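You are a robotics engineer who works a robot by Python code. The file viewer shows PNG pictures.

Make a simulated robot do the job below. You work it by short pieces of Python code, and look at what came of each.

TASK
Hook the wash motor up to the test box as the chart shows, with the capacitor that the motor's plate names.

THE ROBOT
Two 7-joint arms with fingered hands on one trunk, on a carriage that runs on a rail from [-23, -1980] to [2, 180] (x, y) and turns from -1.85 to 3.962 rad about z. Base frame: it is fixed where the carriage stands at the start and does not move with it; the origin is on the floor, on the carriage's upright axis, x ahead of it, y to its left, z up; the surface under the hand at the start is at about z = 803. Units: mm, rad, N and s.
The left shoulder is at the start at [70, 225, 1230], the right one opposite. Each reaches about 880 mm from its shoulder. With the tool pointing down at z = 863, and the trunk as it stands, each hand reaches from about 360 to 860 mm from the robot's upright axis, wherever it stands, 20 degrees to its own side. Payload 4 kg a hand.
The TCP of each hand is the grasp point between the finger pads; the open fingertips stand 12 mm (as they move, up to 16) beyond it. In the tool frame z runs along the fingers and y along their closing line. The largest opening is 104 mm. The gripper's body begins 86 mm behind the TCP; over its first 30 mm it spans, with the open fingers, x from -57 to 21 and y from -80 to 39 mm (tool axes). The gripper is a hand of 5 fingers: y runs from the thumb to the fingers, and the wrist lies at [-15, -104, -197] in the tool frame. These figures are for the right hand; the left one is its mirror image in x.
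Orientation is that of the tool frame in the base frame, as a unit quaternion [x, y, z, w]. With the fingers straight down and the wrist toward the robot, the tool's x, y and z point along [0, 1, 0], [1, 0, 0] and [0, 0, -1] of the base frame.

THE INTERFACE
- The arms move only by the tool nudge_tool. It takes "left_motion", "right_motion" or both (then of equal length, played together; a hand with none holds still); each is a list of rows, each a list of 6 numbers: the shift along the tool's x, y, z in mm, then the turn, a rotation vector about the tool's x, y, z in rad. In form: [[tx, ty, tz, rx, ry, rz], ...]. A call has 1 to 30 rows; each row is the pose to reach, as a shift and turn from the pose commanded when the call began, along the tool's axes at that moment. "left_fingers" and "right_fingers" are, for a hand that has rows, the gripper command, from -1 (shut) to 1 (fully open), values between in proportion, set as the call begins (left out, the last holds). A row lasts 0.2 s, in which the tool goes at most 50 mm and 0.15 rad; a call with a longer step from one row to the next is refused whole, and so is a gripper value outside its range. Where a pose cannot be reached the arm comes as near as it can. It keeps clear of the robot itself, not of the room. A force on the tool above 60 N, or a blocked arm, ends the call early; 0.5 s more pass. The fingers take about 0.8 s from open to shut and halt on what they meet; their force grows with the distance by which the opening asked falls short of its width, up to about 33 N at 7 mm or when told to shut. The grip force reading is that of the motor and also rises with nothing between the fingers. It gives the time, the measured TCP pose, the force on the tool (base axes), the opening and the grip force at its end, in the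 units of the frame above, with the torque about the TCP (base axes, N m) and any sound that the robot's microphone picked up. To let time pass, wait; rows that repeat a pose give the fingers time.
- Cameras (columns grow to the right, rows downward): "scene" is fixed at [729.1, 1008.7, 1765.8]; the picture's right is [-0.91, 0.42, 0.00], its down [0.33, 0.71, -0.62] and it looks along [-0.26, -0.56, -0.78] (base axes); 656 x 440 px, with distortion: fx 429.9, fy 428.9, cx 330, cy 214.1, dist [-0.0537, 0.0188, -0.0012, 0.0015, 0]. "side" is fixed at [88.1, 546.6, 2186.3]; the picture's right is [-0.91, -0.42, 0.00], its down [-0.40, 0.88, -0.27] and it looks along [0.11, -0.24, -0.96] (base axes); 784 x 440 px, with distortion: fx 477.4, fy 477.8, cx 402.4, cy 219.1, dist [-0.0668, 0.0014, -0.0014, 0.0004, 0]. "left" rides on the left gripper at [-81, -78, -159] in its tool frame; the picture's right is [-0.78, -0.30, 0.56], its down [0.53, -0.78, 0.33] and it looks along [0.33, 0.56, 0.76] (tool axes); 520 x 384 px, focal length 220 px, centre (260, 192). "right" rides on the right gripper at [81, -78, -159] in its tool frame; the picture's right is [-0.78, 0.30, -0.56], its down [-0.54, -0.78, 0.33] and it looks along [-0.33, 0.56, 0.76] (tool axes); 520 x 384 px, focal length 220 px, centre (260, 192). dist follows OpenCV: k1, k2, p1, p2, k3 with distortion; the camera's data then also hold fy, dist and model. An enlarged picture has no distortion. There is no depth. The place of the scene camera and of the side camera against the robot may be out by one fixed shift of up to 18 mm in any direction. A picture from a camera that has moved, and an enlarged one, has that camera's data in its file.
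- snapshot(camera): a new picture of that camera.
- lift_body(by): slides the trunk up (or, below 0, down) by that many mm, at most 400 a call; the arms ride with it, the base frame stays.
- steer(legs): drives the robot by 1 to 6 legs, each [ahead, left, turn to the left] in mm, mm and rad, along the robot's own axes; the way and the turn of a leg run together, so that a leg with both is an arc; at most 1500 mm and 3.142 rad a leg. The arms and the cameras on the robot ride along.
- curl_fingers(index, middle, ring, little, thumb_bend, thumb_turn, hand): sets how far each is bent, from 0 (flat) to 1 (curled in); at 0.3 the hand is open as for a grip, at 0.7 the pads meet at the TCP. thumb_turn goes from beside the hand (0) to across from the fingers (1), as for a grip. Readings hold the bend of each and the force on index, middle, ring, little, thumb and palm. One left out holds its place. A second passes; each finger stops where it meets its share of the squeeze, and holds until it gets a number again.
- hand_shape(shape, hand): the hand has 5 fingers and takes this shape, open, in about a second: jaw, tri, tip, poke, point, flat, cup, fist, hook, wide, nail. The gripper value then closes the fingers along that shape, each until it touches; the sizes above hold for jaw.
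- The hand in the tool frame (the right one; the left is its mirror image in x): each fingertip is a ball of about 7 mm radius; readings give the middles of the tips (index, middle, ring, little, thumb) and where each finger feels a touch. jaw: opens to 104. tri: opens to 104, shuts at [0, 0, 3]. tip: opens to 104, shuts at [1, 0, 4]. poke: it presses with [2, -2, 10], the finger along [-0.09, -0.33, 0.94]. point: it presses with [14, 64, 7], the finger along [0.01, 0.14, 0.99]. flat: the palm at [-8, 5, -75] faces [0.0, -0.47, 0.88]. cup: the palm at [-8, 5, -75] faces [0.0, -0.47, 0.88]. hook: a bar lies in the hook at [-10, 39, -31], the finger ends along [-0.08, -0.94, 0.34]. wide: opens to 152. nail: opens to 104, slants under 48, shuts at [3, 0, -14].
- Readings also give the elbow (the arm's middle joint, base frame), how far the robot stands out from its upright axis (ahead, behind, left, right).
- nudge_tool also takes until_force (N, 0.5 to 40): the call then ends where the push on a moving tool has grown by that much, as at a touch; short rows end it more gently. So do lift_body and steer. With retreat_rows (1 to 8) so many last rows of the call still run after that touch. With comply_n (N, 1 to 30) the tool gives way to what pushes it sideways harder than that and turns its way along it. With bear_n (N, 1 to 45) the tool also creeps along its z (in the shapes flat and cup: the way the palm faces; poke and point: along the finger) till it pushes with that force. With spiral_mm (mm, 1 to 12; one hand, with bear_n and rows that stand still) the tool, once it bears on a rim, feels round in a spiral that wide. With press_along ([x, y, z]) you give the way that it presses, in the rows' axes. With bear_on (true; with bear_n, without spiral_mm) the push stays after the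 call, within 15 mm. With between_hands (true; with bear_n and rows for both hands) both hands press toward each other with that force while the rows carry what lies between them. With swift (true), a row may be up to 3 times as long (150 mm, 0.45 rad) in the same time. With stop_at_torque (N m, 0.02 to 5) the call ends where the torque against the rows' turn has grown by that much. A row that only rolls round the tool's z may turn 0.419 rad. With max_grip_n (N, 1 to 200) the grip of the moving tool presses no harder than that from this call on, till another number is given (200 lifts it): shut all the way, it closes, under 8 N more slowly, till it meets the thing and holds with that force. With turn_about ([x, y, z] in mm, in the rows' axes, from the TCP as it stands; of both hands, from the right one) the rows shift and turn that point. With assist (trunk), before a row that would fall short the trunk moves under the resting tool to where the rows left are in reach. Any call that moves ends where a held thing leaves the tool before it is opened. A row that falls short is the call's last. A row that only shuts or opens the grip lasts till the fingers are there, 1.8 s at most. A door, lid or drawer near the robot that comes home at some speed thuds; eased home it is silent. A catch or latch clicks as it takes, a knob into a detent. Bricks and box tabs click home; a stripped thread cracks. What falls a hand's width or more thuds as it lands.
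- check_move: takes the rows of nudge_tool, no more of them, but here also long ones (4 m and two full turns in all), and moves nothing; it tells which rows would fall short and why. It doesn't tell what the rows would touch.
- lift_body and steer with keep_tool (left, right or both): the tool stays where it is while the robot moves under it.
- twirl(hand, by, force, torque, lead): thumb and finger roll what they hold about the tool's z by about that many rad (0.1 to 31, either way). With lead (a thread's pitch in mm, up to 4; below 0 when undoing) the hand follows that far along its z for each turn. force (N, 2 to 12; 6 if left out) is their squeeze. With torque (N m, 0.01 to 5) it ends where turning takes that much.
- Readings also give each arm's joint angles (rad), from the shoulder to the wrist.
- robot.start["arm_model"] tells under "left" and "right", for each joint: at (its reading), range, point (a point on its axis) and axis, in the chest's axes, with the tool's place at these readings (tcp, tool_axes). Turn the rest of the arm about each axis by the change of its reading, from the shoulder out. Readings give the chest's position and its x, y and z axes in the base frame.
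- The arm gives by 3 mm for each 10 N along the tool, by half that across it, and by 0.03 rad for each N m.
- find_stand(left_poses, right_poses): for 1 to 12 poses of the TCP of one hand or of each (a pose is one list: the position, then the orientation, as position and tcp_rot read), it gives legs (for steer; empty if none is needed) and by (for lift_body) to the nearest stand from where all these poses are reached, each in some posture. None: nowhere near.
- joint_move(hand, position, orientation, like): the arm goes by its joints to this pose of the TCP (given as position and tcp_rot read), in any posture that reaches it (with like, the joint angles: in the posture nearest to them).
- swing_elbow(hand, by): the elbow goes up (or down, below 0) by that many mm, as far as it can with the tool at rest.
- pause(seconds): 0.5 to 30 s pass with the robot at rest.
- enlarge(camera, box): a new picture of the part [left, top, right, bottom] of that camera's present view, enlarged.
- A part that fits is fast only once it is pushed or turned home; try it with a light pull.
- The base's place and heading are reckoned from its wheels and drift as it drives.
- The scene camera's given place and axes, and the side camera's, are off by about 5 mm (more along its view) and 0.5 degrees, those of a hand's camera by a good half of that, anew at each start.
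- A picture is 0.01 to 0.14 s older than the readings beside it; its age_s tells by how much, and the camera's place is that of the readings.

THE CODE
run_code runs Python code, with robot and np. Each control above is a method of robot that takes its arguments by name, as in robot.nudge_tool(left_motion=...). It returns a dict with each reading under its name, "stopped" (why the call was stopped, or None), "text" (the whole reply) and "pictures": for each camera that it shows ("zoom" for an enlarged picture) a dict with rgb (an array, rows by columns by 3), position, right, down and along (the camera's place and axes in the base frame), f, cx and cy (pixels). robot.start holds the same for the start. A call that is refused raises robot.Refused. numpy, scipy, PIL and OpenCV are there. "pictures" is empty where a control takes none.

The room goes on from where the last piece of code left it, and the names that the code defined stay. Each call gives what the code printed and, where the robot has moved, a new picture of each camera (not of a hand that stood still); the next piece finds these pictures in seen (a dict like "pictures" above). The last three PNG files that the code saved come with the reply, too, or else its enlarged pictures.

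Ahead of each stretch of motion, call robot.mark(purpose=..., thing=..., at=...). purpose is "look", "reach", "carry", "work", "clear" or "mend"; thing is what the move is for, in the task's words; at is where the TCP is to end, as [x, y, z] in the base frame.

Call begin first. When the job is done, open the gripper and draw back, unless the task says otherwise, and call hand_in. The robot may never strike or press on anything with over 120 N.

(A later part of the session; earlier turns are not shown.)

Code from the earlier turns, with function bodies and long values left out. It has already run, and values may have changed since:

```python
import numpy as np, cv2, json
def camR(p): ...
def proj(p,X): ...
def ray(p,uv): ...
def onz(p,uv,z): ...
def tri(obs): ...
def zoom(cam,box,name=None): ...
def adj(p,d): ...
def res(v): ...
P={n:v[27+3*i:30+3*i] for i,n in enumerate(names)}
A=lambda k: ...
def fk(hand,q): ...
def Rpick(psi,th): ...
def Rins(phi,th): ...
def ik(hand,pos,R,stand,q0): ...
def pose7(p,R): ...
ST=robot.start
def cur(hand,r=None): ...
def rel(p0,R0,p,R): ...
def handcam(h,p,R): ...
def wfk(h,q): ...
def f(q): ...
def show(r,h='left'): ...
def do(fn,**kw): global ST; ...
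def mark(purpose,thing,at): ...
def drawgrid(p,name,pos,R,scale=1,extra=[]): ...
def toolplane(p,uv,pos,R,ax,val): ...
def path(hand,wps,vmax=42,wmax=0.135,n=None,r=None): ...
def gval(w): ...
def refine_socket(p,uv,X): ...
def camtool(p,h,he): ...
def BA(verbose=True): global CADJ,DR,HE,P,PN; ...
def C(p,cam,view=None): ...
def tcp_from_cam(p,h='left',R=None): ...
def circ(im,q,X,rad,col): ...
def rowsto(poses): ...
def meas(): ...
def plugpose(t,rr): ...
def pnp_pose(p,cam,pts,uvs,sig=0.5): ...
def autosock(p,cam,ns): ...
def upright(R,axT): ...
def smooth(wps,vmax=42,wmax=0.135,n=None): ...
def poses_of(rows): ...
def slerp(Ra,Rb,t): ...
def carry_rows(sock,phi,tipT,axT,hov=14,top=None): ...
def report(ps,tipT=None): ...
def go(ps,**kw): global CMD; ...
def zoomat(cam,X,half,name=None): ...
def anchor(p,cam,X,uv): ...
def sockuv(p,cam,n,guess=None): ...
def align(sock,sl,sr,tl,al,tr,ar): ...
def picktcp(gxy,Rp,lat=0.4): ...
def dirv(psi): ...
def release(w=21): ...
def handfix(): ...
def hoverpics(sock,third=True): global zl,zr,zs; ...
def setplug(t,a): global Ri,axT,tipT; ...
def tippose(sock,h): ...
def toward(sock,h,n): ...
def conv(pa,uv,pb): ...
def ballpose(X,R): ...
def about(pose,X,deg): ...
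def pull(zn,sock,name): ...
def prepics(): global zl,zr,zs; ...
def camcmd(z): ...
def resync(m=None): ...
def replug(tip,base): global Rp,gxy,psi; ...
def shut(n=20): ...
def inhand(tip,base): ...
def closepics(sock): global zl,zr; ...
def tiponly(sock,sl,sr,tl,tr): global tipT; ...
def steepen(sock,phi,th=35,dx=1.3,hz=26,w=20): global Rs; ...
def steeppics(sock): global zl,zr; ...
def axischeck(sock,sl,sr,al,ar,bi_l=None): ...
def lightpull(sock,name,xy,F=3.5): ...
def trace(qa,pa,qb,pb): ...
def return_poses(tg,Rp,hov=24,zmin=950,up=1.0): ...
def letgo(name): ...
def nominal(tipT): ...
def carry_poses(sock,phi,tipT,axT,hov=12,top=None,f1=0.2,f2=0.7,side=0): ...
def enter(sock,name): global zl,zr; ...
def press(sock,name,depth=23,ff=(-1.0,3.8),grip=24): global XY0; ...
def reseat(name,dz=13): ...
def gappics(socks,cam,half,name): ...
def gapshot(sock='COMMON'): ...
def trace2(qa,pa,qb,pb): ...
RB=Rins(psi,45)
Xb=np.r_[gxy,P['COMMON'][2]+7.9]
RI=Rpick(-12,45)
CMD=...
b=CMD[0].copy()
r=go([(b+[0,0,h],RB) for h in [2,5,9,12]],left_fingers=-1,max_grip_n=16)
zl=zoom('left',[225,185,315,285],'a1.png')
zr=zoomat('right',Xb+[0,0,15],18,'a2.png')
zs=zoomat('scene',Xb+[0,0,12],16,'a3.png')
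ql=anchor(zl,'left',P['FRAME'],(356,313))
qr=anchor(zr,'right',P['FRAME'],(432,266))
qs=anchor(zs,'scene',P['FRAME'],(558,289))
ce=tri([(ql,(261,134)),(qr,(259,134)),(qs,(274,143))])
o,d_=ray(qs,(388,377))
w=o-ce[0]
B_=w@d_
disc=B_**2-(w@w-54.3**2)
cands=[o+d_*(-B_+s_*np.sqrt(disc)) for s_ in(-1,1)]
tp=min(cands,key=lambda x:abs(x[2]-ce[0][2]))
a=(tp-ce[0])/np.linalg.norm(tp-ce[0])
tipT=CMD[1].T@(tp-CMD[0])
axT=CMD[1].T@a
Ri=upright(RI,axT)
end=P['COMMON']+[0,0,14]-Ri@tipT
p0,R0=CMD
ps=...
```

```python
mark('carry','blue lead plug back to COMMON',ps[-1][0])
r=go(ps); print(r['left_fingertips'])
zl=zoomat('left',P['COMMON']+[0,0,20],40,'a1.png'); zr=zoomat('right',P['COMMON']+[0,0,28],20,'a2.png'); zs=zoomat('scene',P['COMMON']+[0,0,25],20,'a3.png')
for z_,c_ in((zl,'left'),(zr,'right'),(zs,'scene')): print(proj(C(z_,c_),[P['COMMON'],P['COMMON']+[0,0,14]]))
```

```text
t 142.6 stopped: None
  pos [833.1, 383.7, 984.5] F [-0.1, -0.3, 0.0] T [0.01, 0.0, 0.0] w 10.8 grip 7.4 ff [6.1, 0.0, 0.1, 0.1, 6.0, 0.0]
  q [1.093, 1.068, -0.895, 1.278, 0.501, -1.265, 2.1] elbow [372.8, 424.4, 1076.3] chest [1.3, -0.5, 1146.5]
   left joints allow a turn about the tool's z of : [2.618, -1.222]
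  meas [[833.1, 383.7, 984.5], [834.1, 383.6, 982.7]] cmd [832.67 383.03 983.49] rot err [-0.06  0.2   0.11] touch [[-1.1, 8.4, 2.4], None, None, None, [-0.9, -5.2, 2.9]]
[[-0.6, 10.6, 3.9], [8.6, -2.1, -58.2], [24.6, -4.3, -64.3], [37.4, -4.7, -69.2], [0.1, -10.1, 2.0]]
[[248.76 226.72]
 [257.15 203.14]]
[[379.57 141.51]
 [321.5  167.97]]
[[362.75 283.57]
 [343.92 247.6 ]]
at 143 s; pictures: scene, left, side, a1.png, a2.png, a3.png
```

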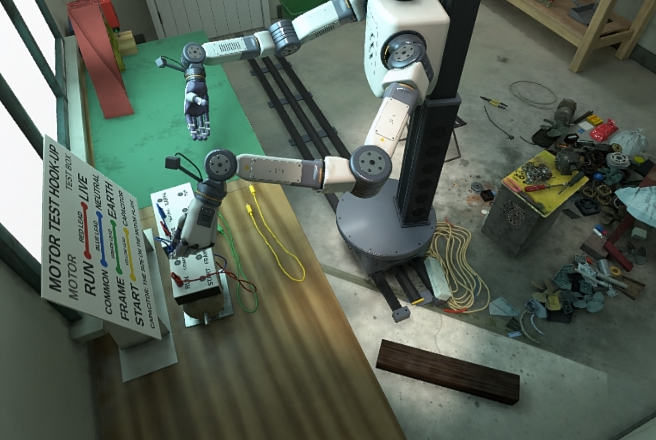

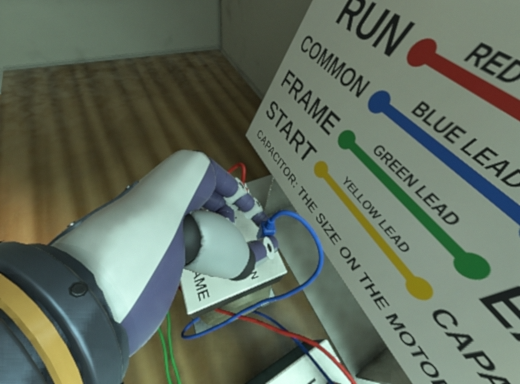

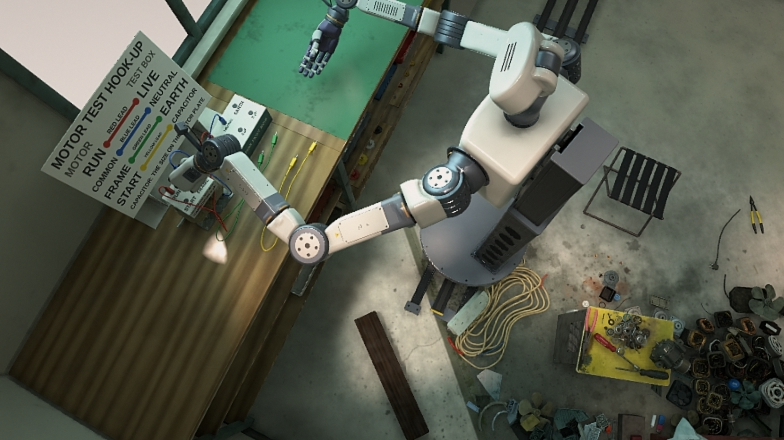

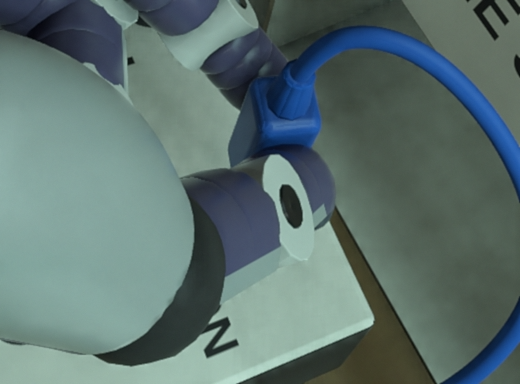

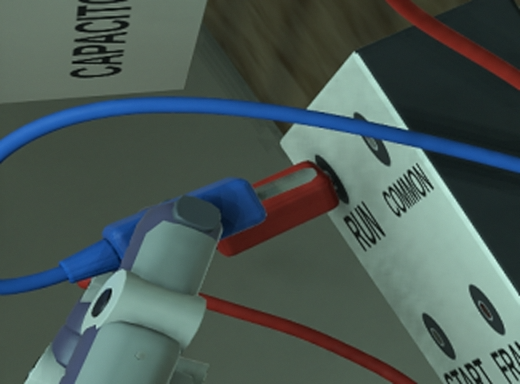

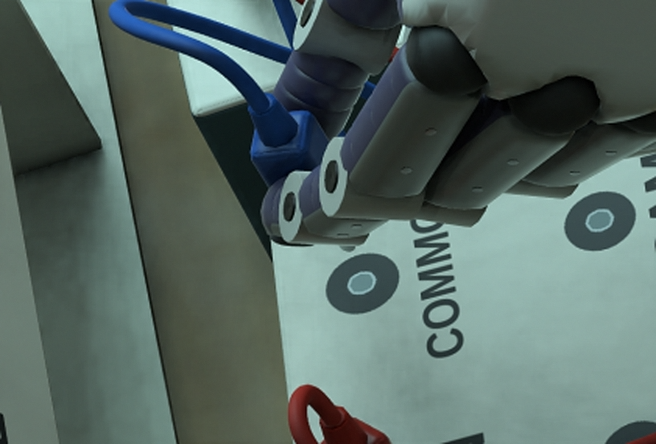

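```python
qr=anchor(zr,'right',P['FRAME'],(487,309)); qs=anchor(zs,'scene',P['COMMON'],(362.5,283)); print(proj(qr,P['COMMON']),proj(qs,P['FRAME']))
tp=tri([(qr,(316,173)),(qs,(348,249))]); ce=tri([(qr,(64,271)),(qs,(263,104))]); ce3=tri([(qr,(64,271)),(qs,(263,104)),(C(zl,'left'),(300,72))]); print(tp[0]-P['COMMON'],tp[1],ce[0]-P['COMMON'],ce[1],ce3[0]-P['COMMON'],ce3[1],sep='\n')
a=tp[0]-ce[0]; print(np.linalg.norm(a),a/np.linalg.norm(a)); a/=np.linalg.norm(a)
print('in tool',CMD[1].T@(tp[0]-CMD[0]),CMD[1].T@a,'before',tipT,axT)
```

```text
[[372.21 138.71]] [[599.77 220.57]]
[-1.23  1.35 14.45]
[0.4449183585880961, 0.44491835858785966]
[ 1.26  0.38 67.96]
[0.37650796302405115, 0.37650796302413203]
[ 1.2   1.24 68.27]
[0.6595994216421677, 0.5299992385533929, 0.5025425970824003]
53.584317662953836 [-0.05  0.02 -1.  ]
in tool [21.65  2.63 25.78] [0.71 0.05 0.7 ] before [20.88  1.58 27.15] [0.67 0.04 0.74]
at 143 s; pictures: none, as the robot has not moved
```

```python
setplug(tp[0],a); ps=toward('COMMON',4,3)
mark('carry','blue lead plug back to COMMON',ps[-1][0])
r=go(ps); print(r['left_fingertips'])
zr=zoomat('right',P['COMMON']+[0,0,8],11,'a2.png'); zs=zoomat('scene',P['COMMON']+[0,0,8],9,'a3.png')
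sr=sockuv(zr,'right','COMMON'); ss=sockuv(zs,'scene','COMMON')
```

```text
t 143.6 stopped: None
  pos [832.7, 382.8, 972.9] F [-0.7, 1.1, 0.0] T [0.03, 0.04, -0.01] w 10.8 grip 7.2 ff [6.3, 0.0, 0.0, 0.0, 6.2, 0.1]
  q [1.042, 1.086, -0.885, 1.307, 0.482, -1.213, 2.171] elbow [366.0, 430.4, 1070.4] chest [1.1, -0.6, 1146.5]
   left joints allow a turn about the tool's z of : [2.793, -1.396]
  meas [[832.7, 382.8, 972.9], [833.3, 382.5, 972.7]] cmd [832.34 382.29 972.95] rot err [-0.08  0.34 -0.03] touch [[-0.1, 7.7, 3.0], None, None, None, [0.0, -4.9, 2.6]]
[[-0.6, 10.6, 3.9], [8.6, -2.1, -58.2], [24.6, -4.3, -64.3], [37.4, -4.7, -69.2], [0.1, -10.1, 2.0]]
  sock right model [315.3  169.98] found [308.38 158.35] 6.59
  sock scene model [343.67 247.59] found [343.35 247.74] 7.58
at 144 s; pictures: scene, left, side, a2.png, a3.png
```

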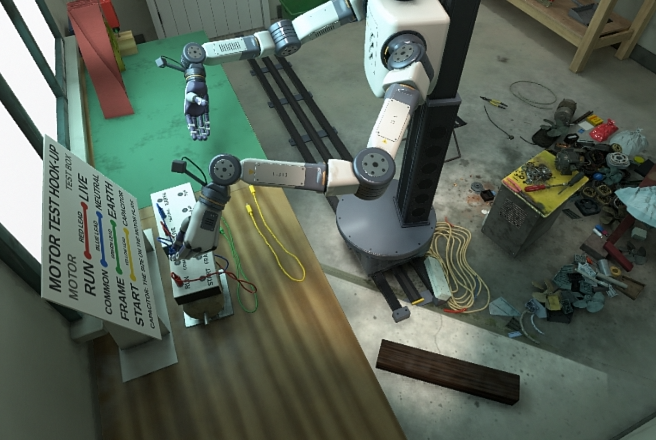

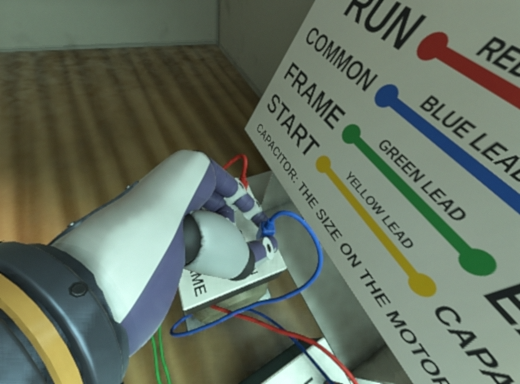

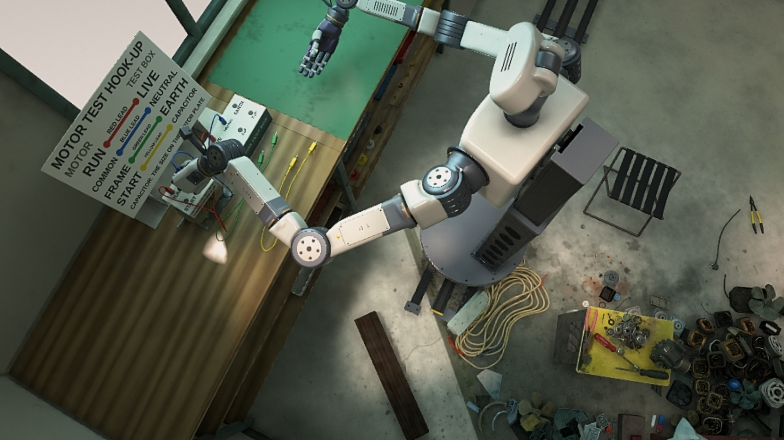

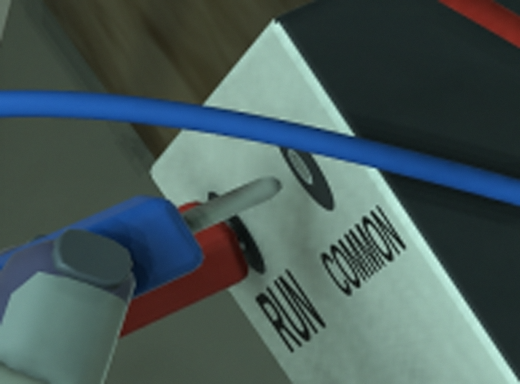

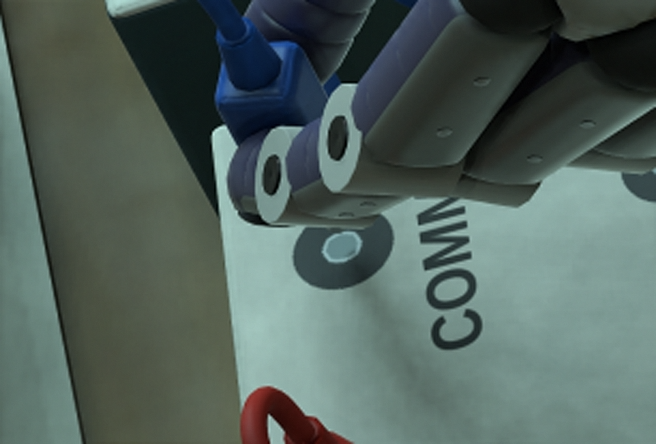

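```python
qr=anchor(zr,'right',P['COMMON'],(302.5,165.5)); qs=anchor(zs,'scene',P['COMMON'],ss)
o,d_=ray(qr,(281,183)); y=P['COMMON'][1]
for i in range(3):
    t=o+d_*(y-o[1])/d_[1]; ce=onz(qs,(233,31),t[2]+53.5); y=ce[1]
print(t-P['COMMON'],ce-P['COMMON'])
t=np.array([0.7*t[0]+0.3*ce[0],0.6*y+0.4*P['COMMON'][1],t[2]])
tipT=CMD[1].T@(t-CMD[0])
if np.linalg.norm((t-P['COMMON'])[:2])<2:
    mark('work','blue lead plug into COMMON',tippose('COMMON',-9)[0])
    r=go([tippose('COMMON',h) for h in [2.5,0.8,-1,-3,-5,-7,-9,-10.5]],until_force=4); print(r['left_fingertips'])
    zr=zoomat('right',P['COMMON']+[0,0,18],18,'a2.png'); zs=zoomat('scene',P['COMMON']+[0,0,15],14,'a3.png')
```

```text
[-1.24 -1.07  3.99] [-0.2  -1.12 57.49]
t 145.7 stopped: stopped in row 8 (left hand): the force on the tool changed by as much as was asked; the commanded pose now lies on the row's line, as far along as the tool got
  pos [833.9, 384.9, 964.1] F [-1.1, -1.1, 0.8] T [0.0, -0.01, 0.0] w 11.1 grip 13.4 ff [12.0, 0.0, 0.0, 0.1, 12.4, 0.0]
  q [1.025, 1.082, -0.883, 1.297, 0.473, -1.196, 2.18] elbow [369.1, 427.8, 1067.0] chest [0.8, -0.8, 1146.4]
   left joints allow a turn about the tool's z of : [2.793, -1.396]
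   stopped in row 8 (left hand) : the force on the tool changed by as much as was asked; the commanded pose now lies on the row's line, as far along as the tool got
  meas [[833.9, 384.9, 964.1], [833.9, 383.9, 964.1]] cmd [832.34 382.29 972.95] rot err [-0.08  0.34 -0.03] touch [[-0.7, 6.7, 2.1], None, None, None, [-1.5, -4.9, 3.1]]
[[-0.4, 11.1, 3.2], [8.6, -2.1, -58.2], [24.6, -4.3, -64.3], [37.4, -4.7, -69.2], [0.1, -10.1, 2.0]]
at 146 s; pictures: scene, left, side, a2.png, a3.png
```

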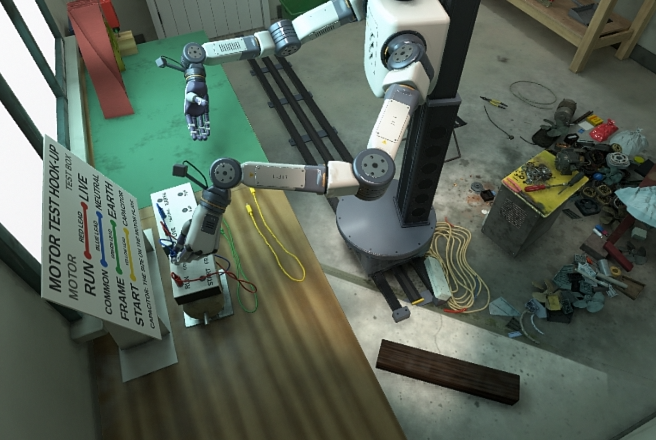

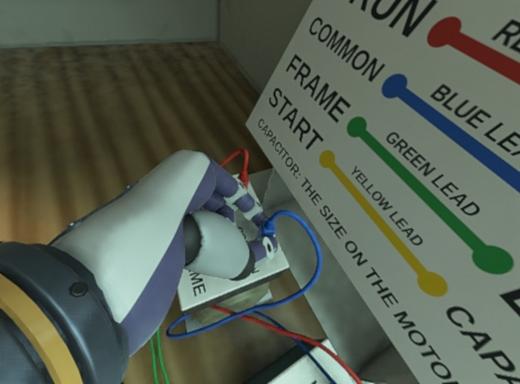

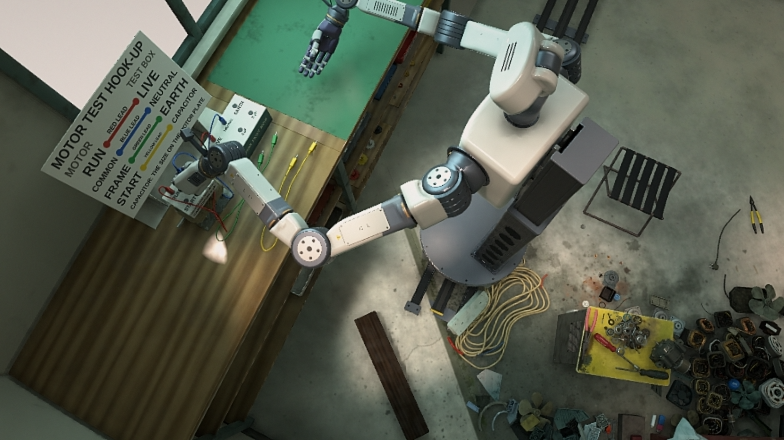

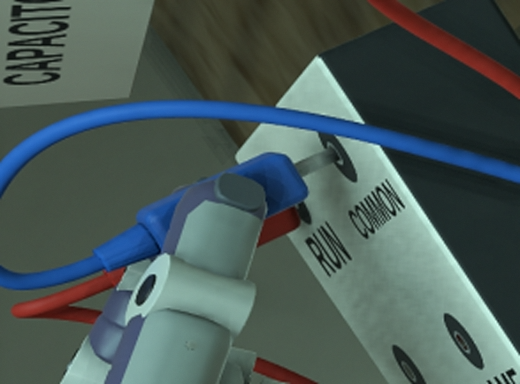

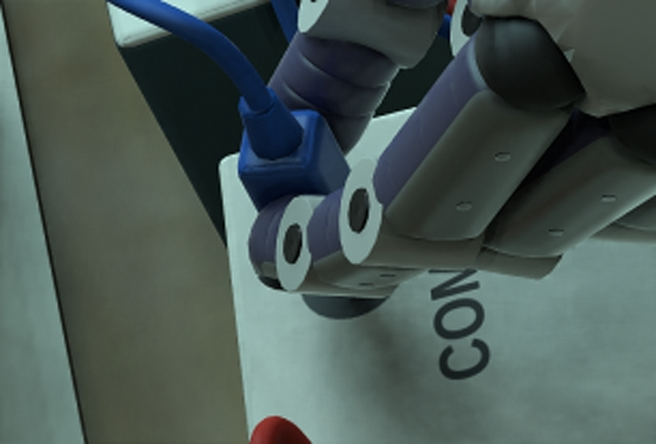

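```python
CMD=[np.r_[tippose('COMMON',0)[0][:2],963.6],Ri.copy()]; b=CMD[0].copy()+[-0.5,-0.5,0]
r=go([(b-[0,0,h],Ri) for h in [2,4,6,8,10]],left_fingers=-1,max_grip_n=21,until_force=9); print(r['left_fingertips'])
zl=zoom('left',[225,185,315,285],'a1.png'); zr=zoomat('right',P['COMMON']+[0,0,18],18,'a2.png'); zs=zoomat('scene',P['COMMON']+[0,0,15],14,'a3.png')
```

```text
t 147.1 stopped: None
  pos [832.2, 384.2, 958.8] F [1.0, 0.6, 7.4] T [0.02, -0.01, -0.01] w 10.0 grip 21.5 ff [20.2, 0.0, 0.1, 0.1, 19.4, 0.1]
  q [1.007, 1.082, -0.883, 1.3, 0.461, -1.18, 2.199] elbow [365.6, 433.1, 1062.5] chest [-1.2, 0.8, 1145.7]
   left joints allow a turn about the tool's z of : [2.618, -1.396]
  meas [[832.2, 384.2, 958.8], [832.0, 384.7, 957.3]] cmd [832.77 382.46 953.6 ] rot err [ 0.05 -0.4   0.08] touch [[-1.9, 7.8, 2.6], None, None, None, [-1.2, -4.8, 2.4]]
[[-0.4, 11.1, 3.2], [8.6, -2.1, -58.2], [25.0, -4.6, -66.0], [37.4, -4.7, -69.2], [-1.2, -10.0, 2.5]]
at 147 s; pictures: scene, left, side, a1.png, a2.png, a3.png
```

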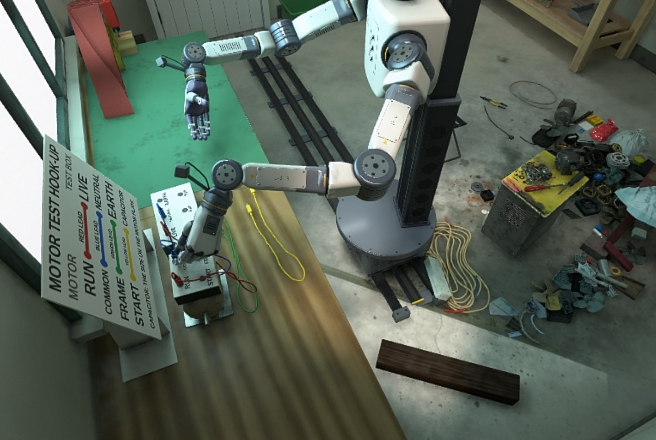

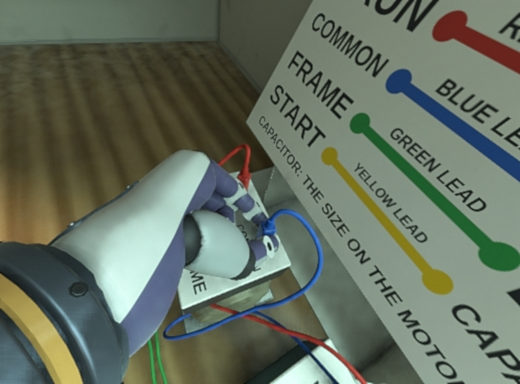

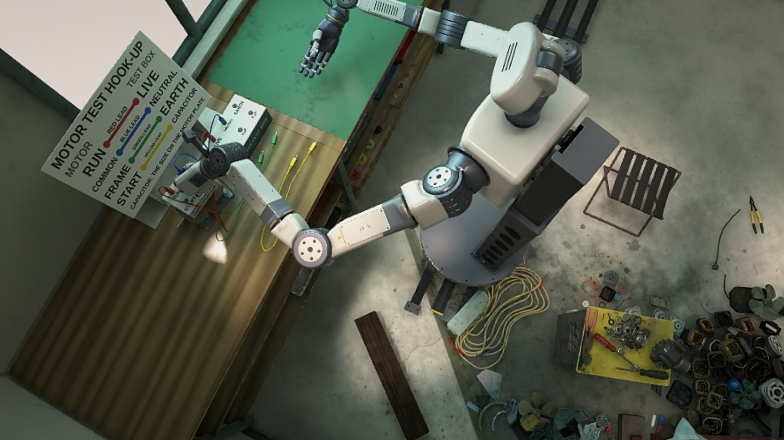

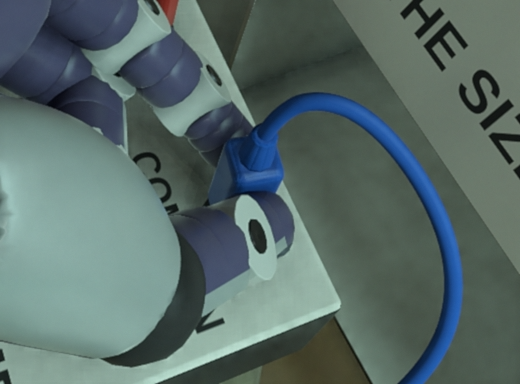

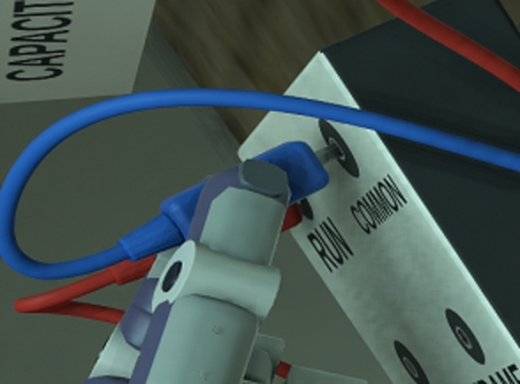

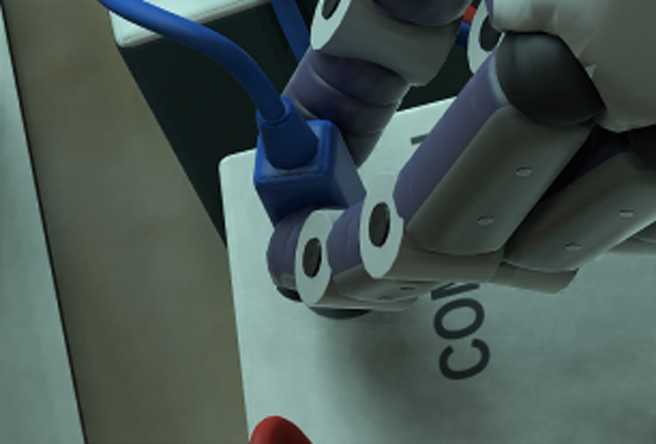

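```python
b=CMD[0].copy(); XY0=b[:2]+[0.8,0.5]
r=go([(b+[0.14*h,0.08*h,-h],Ri) for h in [2,4,6,8,10,12,13.5]],left_fingers=-1,max_grip_n=23,until_force=14); print(r['left_fingertips'])
zl=zoom('left',[225,185,315,285],'a1.png'); zr=zoomat('right',P['COMMON']+[0,0,18],18,'a2.png')
```

```text
t 148.8 stopped: None
  pos [832.4, 383.7, 952.4] F [-1.7, -1.9, 14.2] T [0.01, 0.0, -0.04] w 9.9 grip 22.6 ff [22.2, 0.1, 0.1, 0.0, 23.6, 0.0]
  q [0.991, 1.075, -0.881, 1.286, 0.449, -1.157, 2.211] elbow [365.2, 429.8, 1061.2] chest [-3.3, -1.6, 1146.4]
   left joints allow a turn about the tool's z of : [2.618, -1.396]
   heard : snap
  meas [[832.4, 383.7, 952.4], [832.4, 383.3, 951.5]] cmd [834.66 383.54 940.1 ] rot err [-0.1  -0.79  0.04] touch [[-1.7, 6.9, 3.2], None, None, None, [-1.7, -5.1, 2.0]]
[[-3.0, 11.0, 2.8], [8.6, -2.1, -58.2], [25.0, -4.6, -66.0], [37.4, -4.7, -69.2], [-1.2, -8.9, 2.4]]
at 149 s; pictures: scene, left, side, a1.png, a2.png
```

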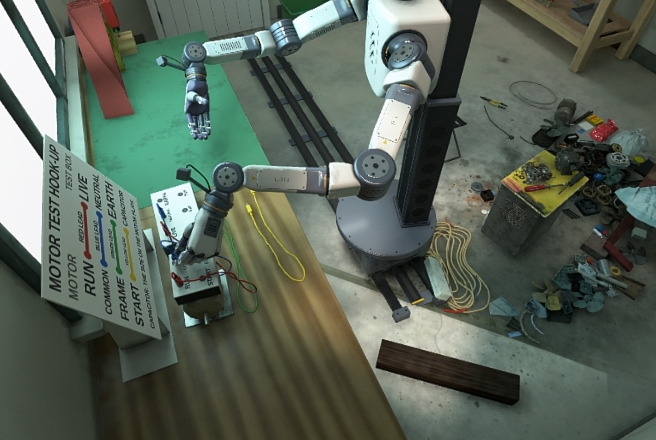

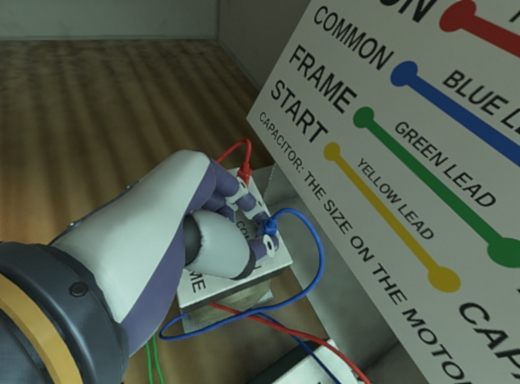

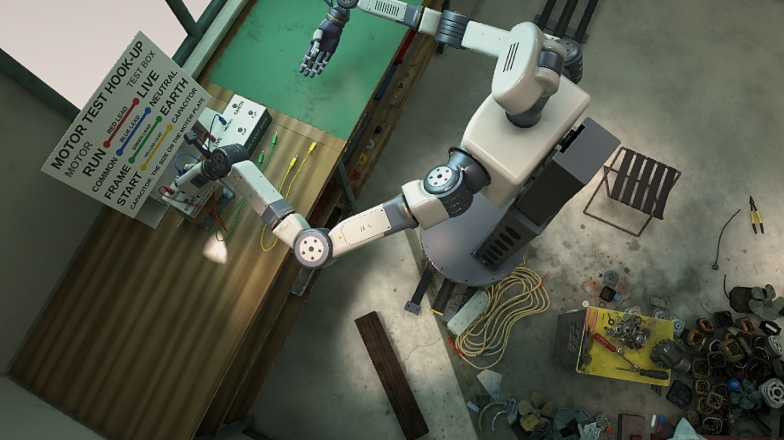

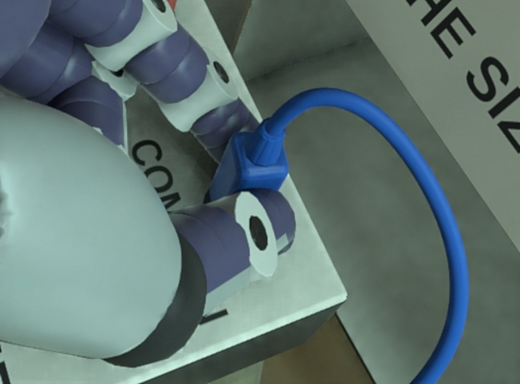

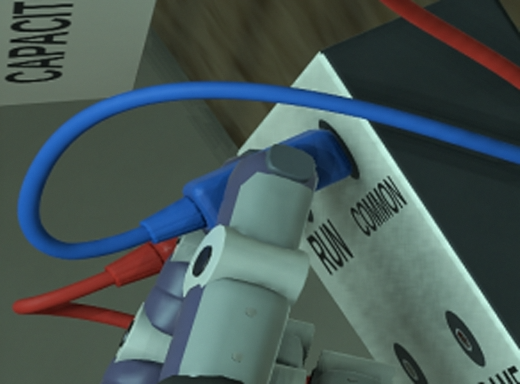

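```python
def lightpull(sock,name,xy,F=2.0):
    Fz=ST['left_ft_force'][2]; b=CMD[0].copy(); R=CMD[1].copy(); xy=np.array(xy,float); z1=b[2]+Fz*0.98
    mark('work',name+', light pull',np.r_[xy,z1+2])
    r=go([(np.r_[(b[:2]+xy)/2,(b[2]+z1)/2],R),(np.r_[xy,z1-1],R),(np.r_[xy,z1],R),(np.r_[xy,z1],R)])
    f=(r['left_ft_force'][2]+r.get('left_mean force',r['left_ft_force'])[2])/2; dz=np.clip((f+F)*0.8,0,5)
    if dz>0.6: r=go([(np.r_[xy,z1+dz],R)]*3); print('mean',r.get('left_mean force'))
    return r
r=lightpull('COMMON','blue lead plug in COMMON',XY0)
zr=zoomat('right',P['COMMON']+[0,0,10],12,'a1.png'); zs=zoomat('scene',np.array([740,290,860.]),70,'a2.png'); zd=zoomat('side',np.array([730,230,830.]),48,'a3.png')
```

```text
t 150.0 stopped: None
  pos [833.3, 383.1, 954.0] F [-2.3, -1.8, 0.3] T [-0.06, 0.01, 0.01] w 9.2 grip 22.9 ff [19.4, 0.0, 0.0, 0.0, 21.1, 0.0]
  q [1.002, 1.075, -0.876, 1.292, 0.459, -1.18, 2.192] elbow [366.6, 425.3, 1063.4] chest [0.4, -1.6, 1147.3]
   left joints allow a turn about the tool's z of : [2.618, -1.396]
  meas [[833.3, 383.1, 954.0], [834.1, 381.9, 955.2]] cmd [833.57 382.96 954.02] rot err [-0.15  0.14  0.09] touch [[-1.7, 7.3, 3.0], None, None, None, [-0.8, -5.0, 1.8]]
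t 151.0 stopped: None
  pos [832.3, 384.2, 955.5] F [-0.9, -0.2, -1.3] T [0.0, -0.01, 0.02] w 8.8 grip 10.5 ff [8.3, 0.0, 0.0, 0.0, 9.2, 0.0]
  q [1.002, 1.077, -0.874, 1.295, 0.459, -1.183, 2.192] elbow [364.4, 428.9, 1065.4] chest [0.8, -1.3, 1147.4]
   left joints allow a turn about the tool's z of : [2.618, -1.396]
  meas [[832.3, 384.2, 955.5], [833.9, 382.7, 956.2]] cmd [833.57 382.96 955.86] rot err [-0.15  0.14  0.09] touch [[-0.2, 8.8, 3.0], None, None, None, [0.2, -4.6, 2.8]]
mean [-0.59, -0.79, -1.05]
at 151 s; pictures: scene, side, a1.png, a2.png, a3.png
```

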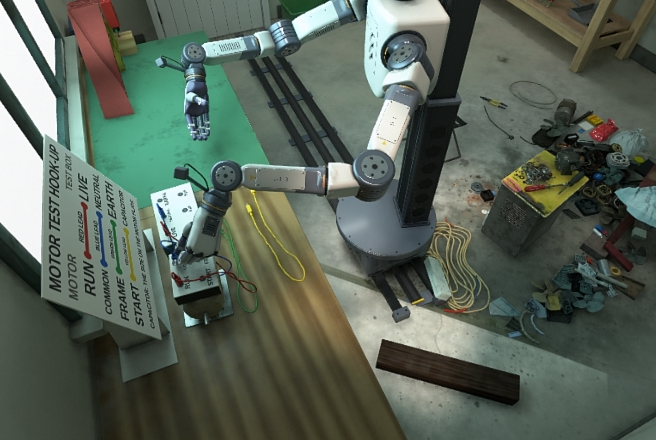

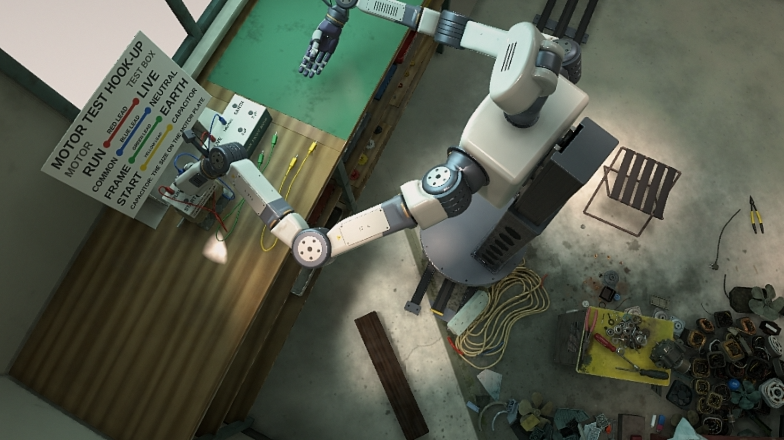

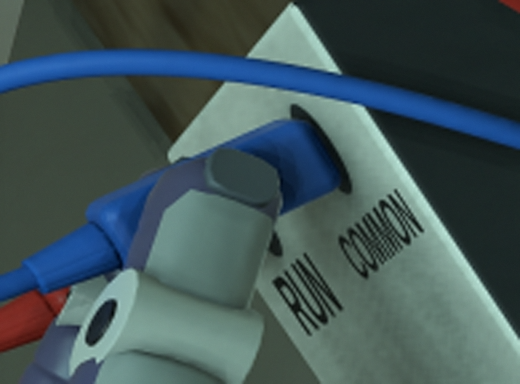

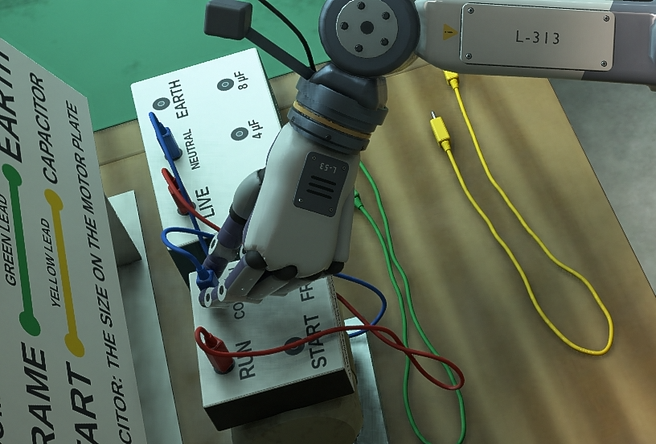

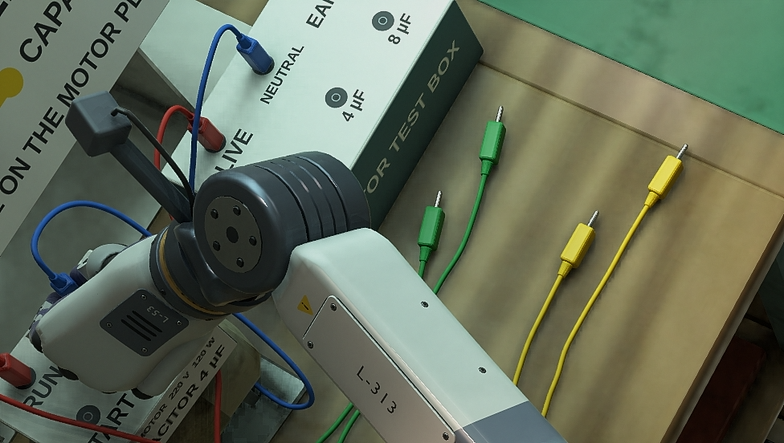

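```python
mark('clear','blue lead plug in COMMON',CMD[0]-CMD[1][:,2]*50)
r=go([(CMD[0]+[0,0,-1.2],CMD[1])]*3,left_fingers=gval(20))
TH=62
gxy=np.array([719.15,219.25]); psi=-74.1; psih=-65; Rp=Rpick(psih,TH)
tg=picktcp(gxy,Rp,lat=-0.8)+dirv(psi)*1.0
p0,R0=CMD; back=-R0[:,2]; end=tg+[-6,0,26]
ps=poses_of(smooth([(p0+back*18,R0),(p0+back*60+[-10,-5,5],slerp(R0,Rp,0.1)),(np.array([715,290,985.]),slerp(R0,Rp,0.65)),(end+[-10,4,70],slerp(R0,Rp,0.97)),(end,Rp)]))
report(ps)
for p_,R_ in ps[-6:]: print('knuckles',[(p_+R_@np.array(k)).round().tolist() for k in [(-8,40,-31),(10,46,-33),(5,42,-82)]])
c=robot.check_move(left_motion=rowsto(ps)); print(c['text'][:100])
if 'every row is in reach' in c:
    mark('reach','green lead plug',ps[-1][0]); r=go(ps,left_fingers=gval(17)); print(r['left_fingertips']); prepics()
```

```text
t 152.1 stopped: None
  pos [833.9, 383.3, 955.5] F [0.0, -0.5, -1.1] T [0.03, -0.01, 0.0] w 19.9 grip 0.1 ff [0.0, 0.1, 0.1, 0.0, 0.0, 0.0]
  q [1.0, 1.075, -0.874, 1.293, 0.457, -1.182, 2.192] elbow [366.7, 428.2, 1062.0] chest [0.7, -1.4, 1147.4]
   left joints allow a turn about the tool's z of : [2.618, -1.396]
  meas [[833.9, 383.3, 955.5], [834.0, 382.4, 954.7]] cmd [833.57 382.96 954.66] rot err [-0.04  0.13  0.14] touch None
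[819. 387. 969.] tip  cam [ 750.  331. 1143.] wrist [ 652.  324. 1103.]
[789. 389. 999.] tip  cam [ 720.  335. 1173.] wrist [ 620.  335. 1135.]
[ 768.  384. 1001.] tip  cam [ 697.  333. 1175.] wrist [ 597.  344. 1139.]
[749. 365. 999.] tip  cam [ 677.  317. 1173.] wrist [ 578.  341. 1141.]
[733. 337. 995.] tip  cam [ 660.  292. 1170.] wrist [ 564.  329. 1141.]
[721. 308. 990.] tip  cam [ 647.  266. 1165.] wrist [ 555.  314. 1139.]
[713. 281. 981.] tip  cam [ 639.  243. 1157.] wrist [ 553.  302. 1136.]
[707. 250. 956.] tip  cam [ 633.  215. 1133.] wrist [ 554.  284. 1115.]
[703. 226. 920.] tip  cam [ 630.  195. 1098.] wrist [ 558.  272. 1084.]
[704. 221. 886.] tip  cam [ 632.  191. 1064.] wrist [ 564.  271. 1052.]
[709. 220. 855.] tip  cam [ 637.  189. 1033.] wrist [ 570.  271. 1022.]
[713. 219. 839.] tip  cam [ 641.  189. 1017.] wrist [ 574.  271. 1006.]
knuckles [[735.0, 315.0, 1012.0], [729.0, 331.0, 1004.0], [711.0, 345.0, 1047.0]]
knuckles [[734.0, 281.0, 987.0], [729.0, 298.0, 979.0], [713.0, 312.0, 1024.0]]
knuckles [[734.0, 253.0, 952.0], [731.0, 270.0, 945.0], [718.0, 285.0, 990.0]]
knuckles [[737.0, 246.0, 917.0], [735.0, 263.0, 910.0], [723.0, 279.0, 956.0]]
knuckles [[742.0, 244.0, 886.0], [740.0, 261.0, 880.0], [729.0, 277.0, 925.0]]
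knuckles [[746.0, 243.0, 870.0], [744.0, 261.0, 863.0], [733.0, 276.0, 909.0]]
every row is in reach
left fingertips at the last pose, as now bent (base frame): [[729.0, 225.0, 83
t 155.0 stopped: None
  pos [712.9, 220.2, 839.4] F [-0.1, -0.2, 0.4] T [-0.01, 0.01, 0.0] w 18.0 grip 0.0 ff [0.0, 0.0, 0.0, 0.0, 0.1, 0.0]
  q [0.759, 1.206, -0.974, 1.684, 0.714, -0.822, 1.581] elbow [324.0, 463.3, 1057.4] chest [0.7, -0.7, 1147.6]
   left joints allow a turn about the tool's z of : [0.524, -2.793]
  meas [[712.9, 220.2, 839.4], [713.5, 219.2, 836.9]] cmd [712.73 219.43 838.8 ] rot err [0.16 0.06 0.08] touch None
[[0.1, 15.2, 4.3], [7.5, -4.5, -47.1], [24.9, -7.1, -55.6], [37.2, -8.1, -62.0], [0.3, -16.9, 2.3]]
expect tip [[367.46 188.55]] base [[314.45 198.37]]
at 155 s; pictures: scene, left, side, a1.png, a2.png, a3.png
```

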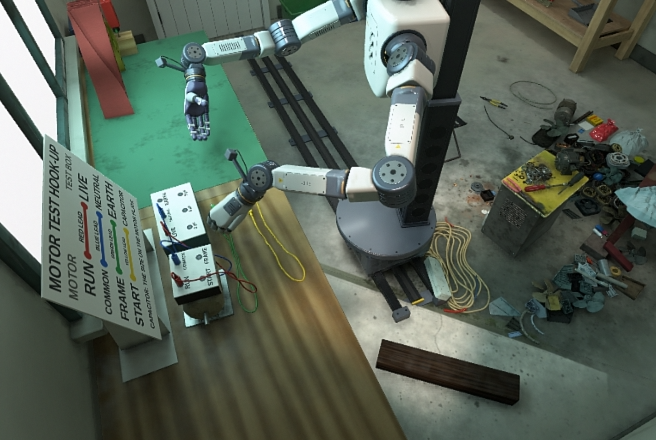

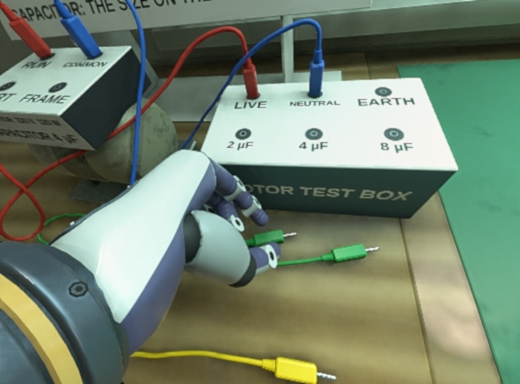

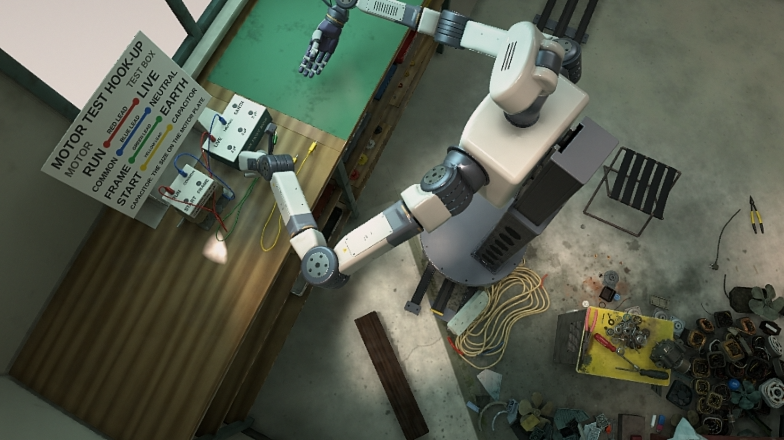

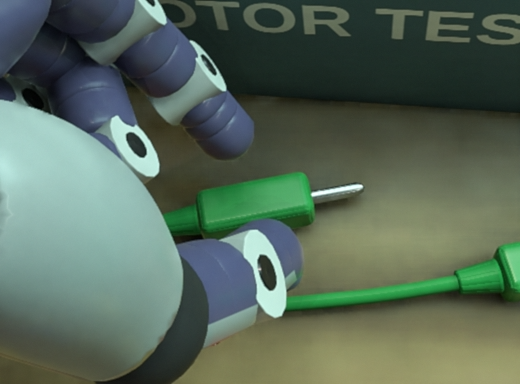

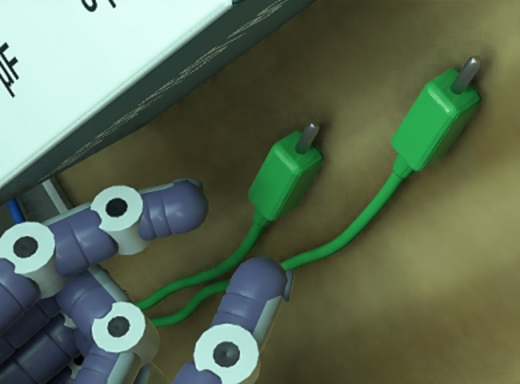

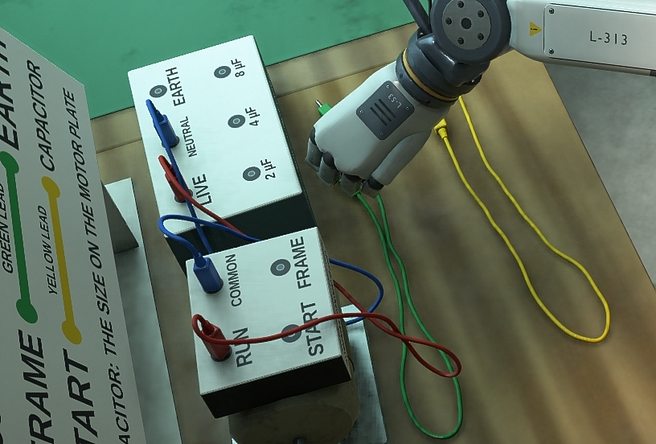

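```python
resync(); g2=replug((363,187.5),(312,197)); gxy=0.4*gxy+0.6*g2
tg=picktcp(gxy,Rp,lat=-0.2)+dirv(psi)*0.0; mark('reach','green lead plug',tg)
r=go([(tg+[x,0,h],Rp) for x,h in [(-2.5,21),(-0.5,16),(0,11),(0,6.5),(0,3),(0,1),(0,0)]],until_force=2.5)
zl=zoom('left',[225,185,315,285],'a1.png'); zr=zoomat('right',np.r_[gxy,825],22,'a2.png')
if r['stopped'] is None and abs(r['left_ft_force'][2])<2: r=shut(15); zl=zoom('left',[225,185,315,285],'a3.png')
```

```text
resync [-0.55 -0.39 -0.83]
seen grip [718.63 220.09] planned [719.15 219.25] pin heading -74.04294557590313 -74.1 len 13.448166261592238
t 156.8 stopped: None
  pos [720.2, 221.5, 813.6] F [-0.2, -0.1, 0.5] T [-0.01, -0.02, -0.01] w 18.0 grip 0.1 ff [0.0, 0.0, 0.1, 0.0, 0.0, 0.1]
  q [0.778, 1.182, -1.037, 1.627, 0.688, -0.768, 1.602] elbow [327.7, 456.1, 1048.1] chest [0.2, -0.0, 1144.5]
   left joints allow a turn about the tool's z of : [0.524, -2.443]
  meas [[720.2, 221.5, 813.6], [719.8, 221.5, 813.0]] cmd [718.68 221.15 812.8 ] rot err [ 0.18 -0.06  0.27] touch None
t 157.8 stopped: None
  pos [720.2, 221.4, 813.4] F [0.9, 0.6, 0.3] T [0.01, -0.02, 0.01] w 11.6 grip 14.2 ff [10.7, 0.1, 0.0, 0.0, 10.7, 0.0]
  q [0.778, 1.182, -1.037, 1.627, 0.686, -0.77, 1.602] elbow [327.7, 456.1, 1048.1] chest [0.4, -0.0, 1144.5]
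   left joints allow a turn about the tool's z of : [0.524, -2.443]
  meas [[720.2, 221.4, 813.4], [720.1, 222.1, 812.8]] cmd [718.68 221.15 812.8 ] rot err [ 0.34 -0.02  0.28] touch [[0.0, 5.9, 2.4], None, None, None, [-1.0, -6.2, 3.2]]
[[-0.7, 10.5, 2.3], [7.8, -4.7, -49.8], [25.8, -7.5, -58.1], [36.0, -7.8, -63.3], [-0.4, -10.8, 2.3]] [0.68, 0.95, 0.97, 0.98, 0.66, 1.0]
at 158 s; pictures: scene, left, side, a1.png, a2.png, a3.png
```

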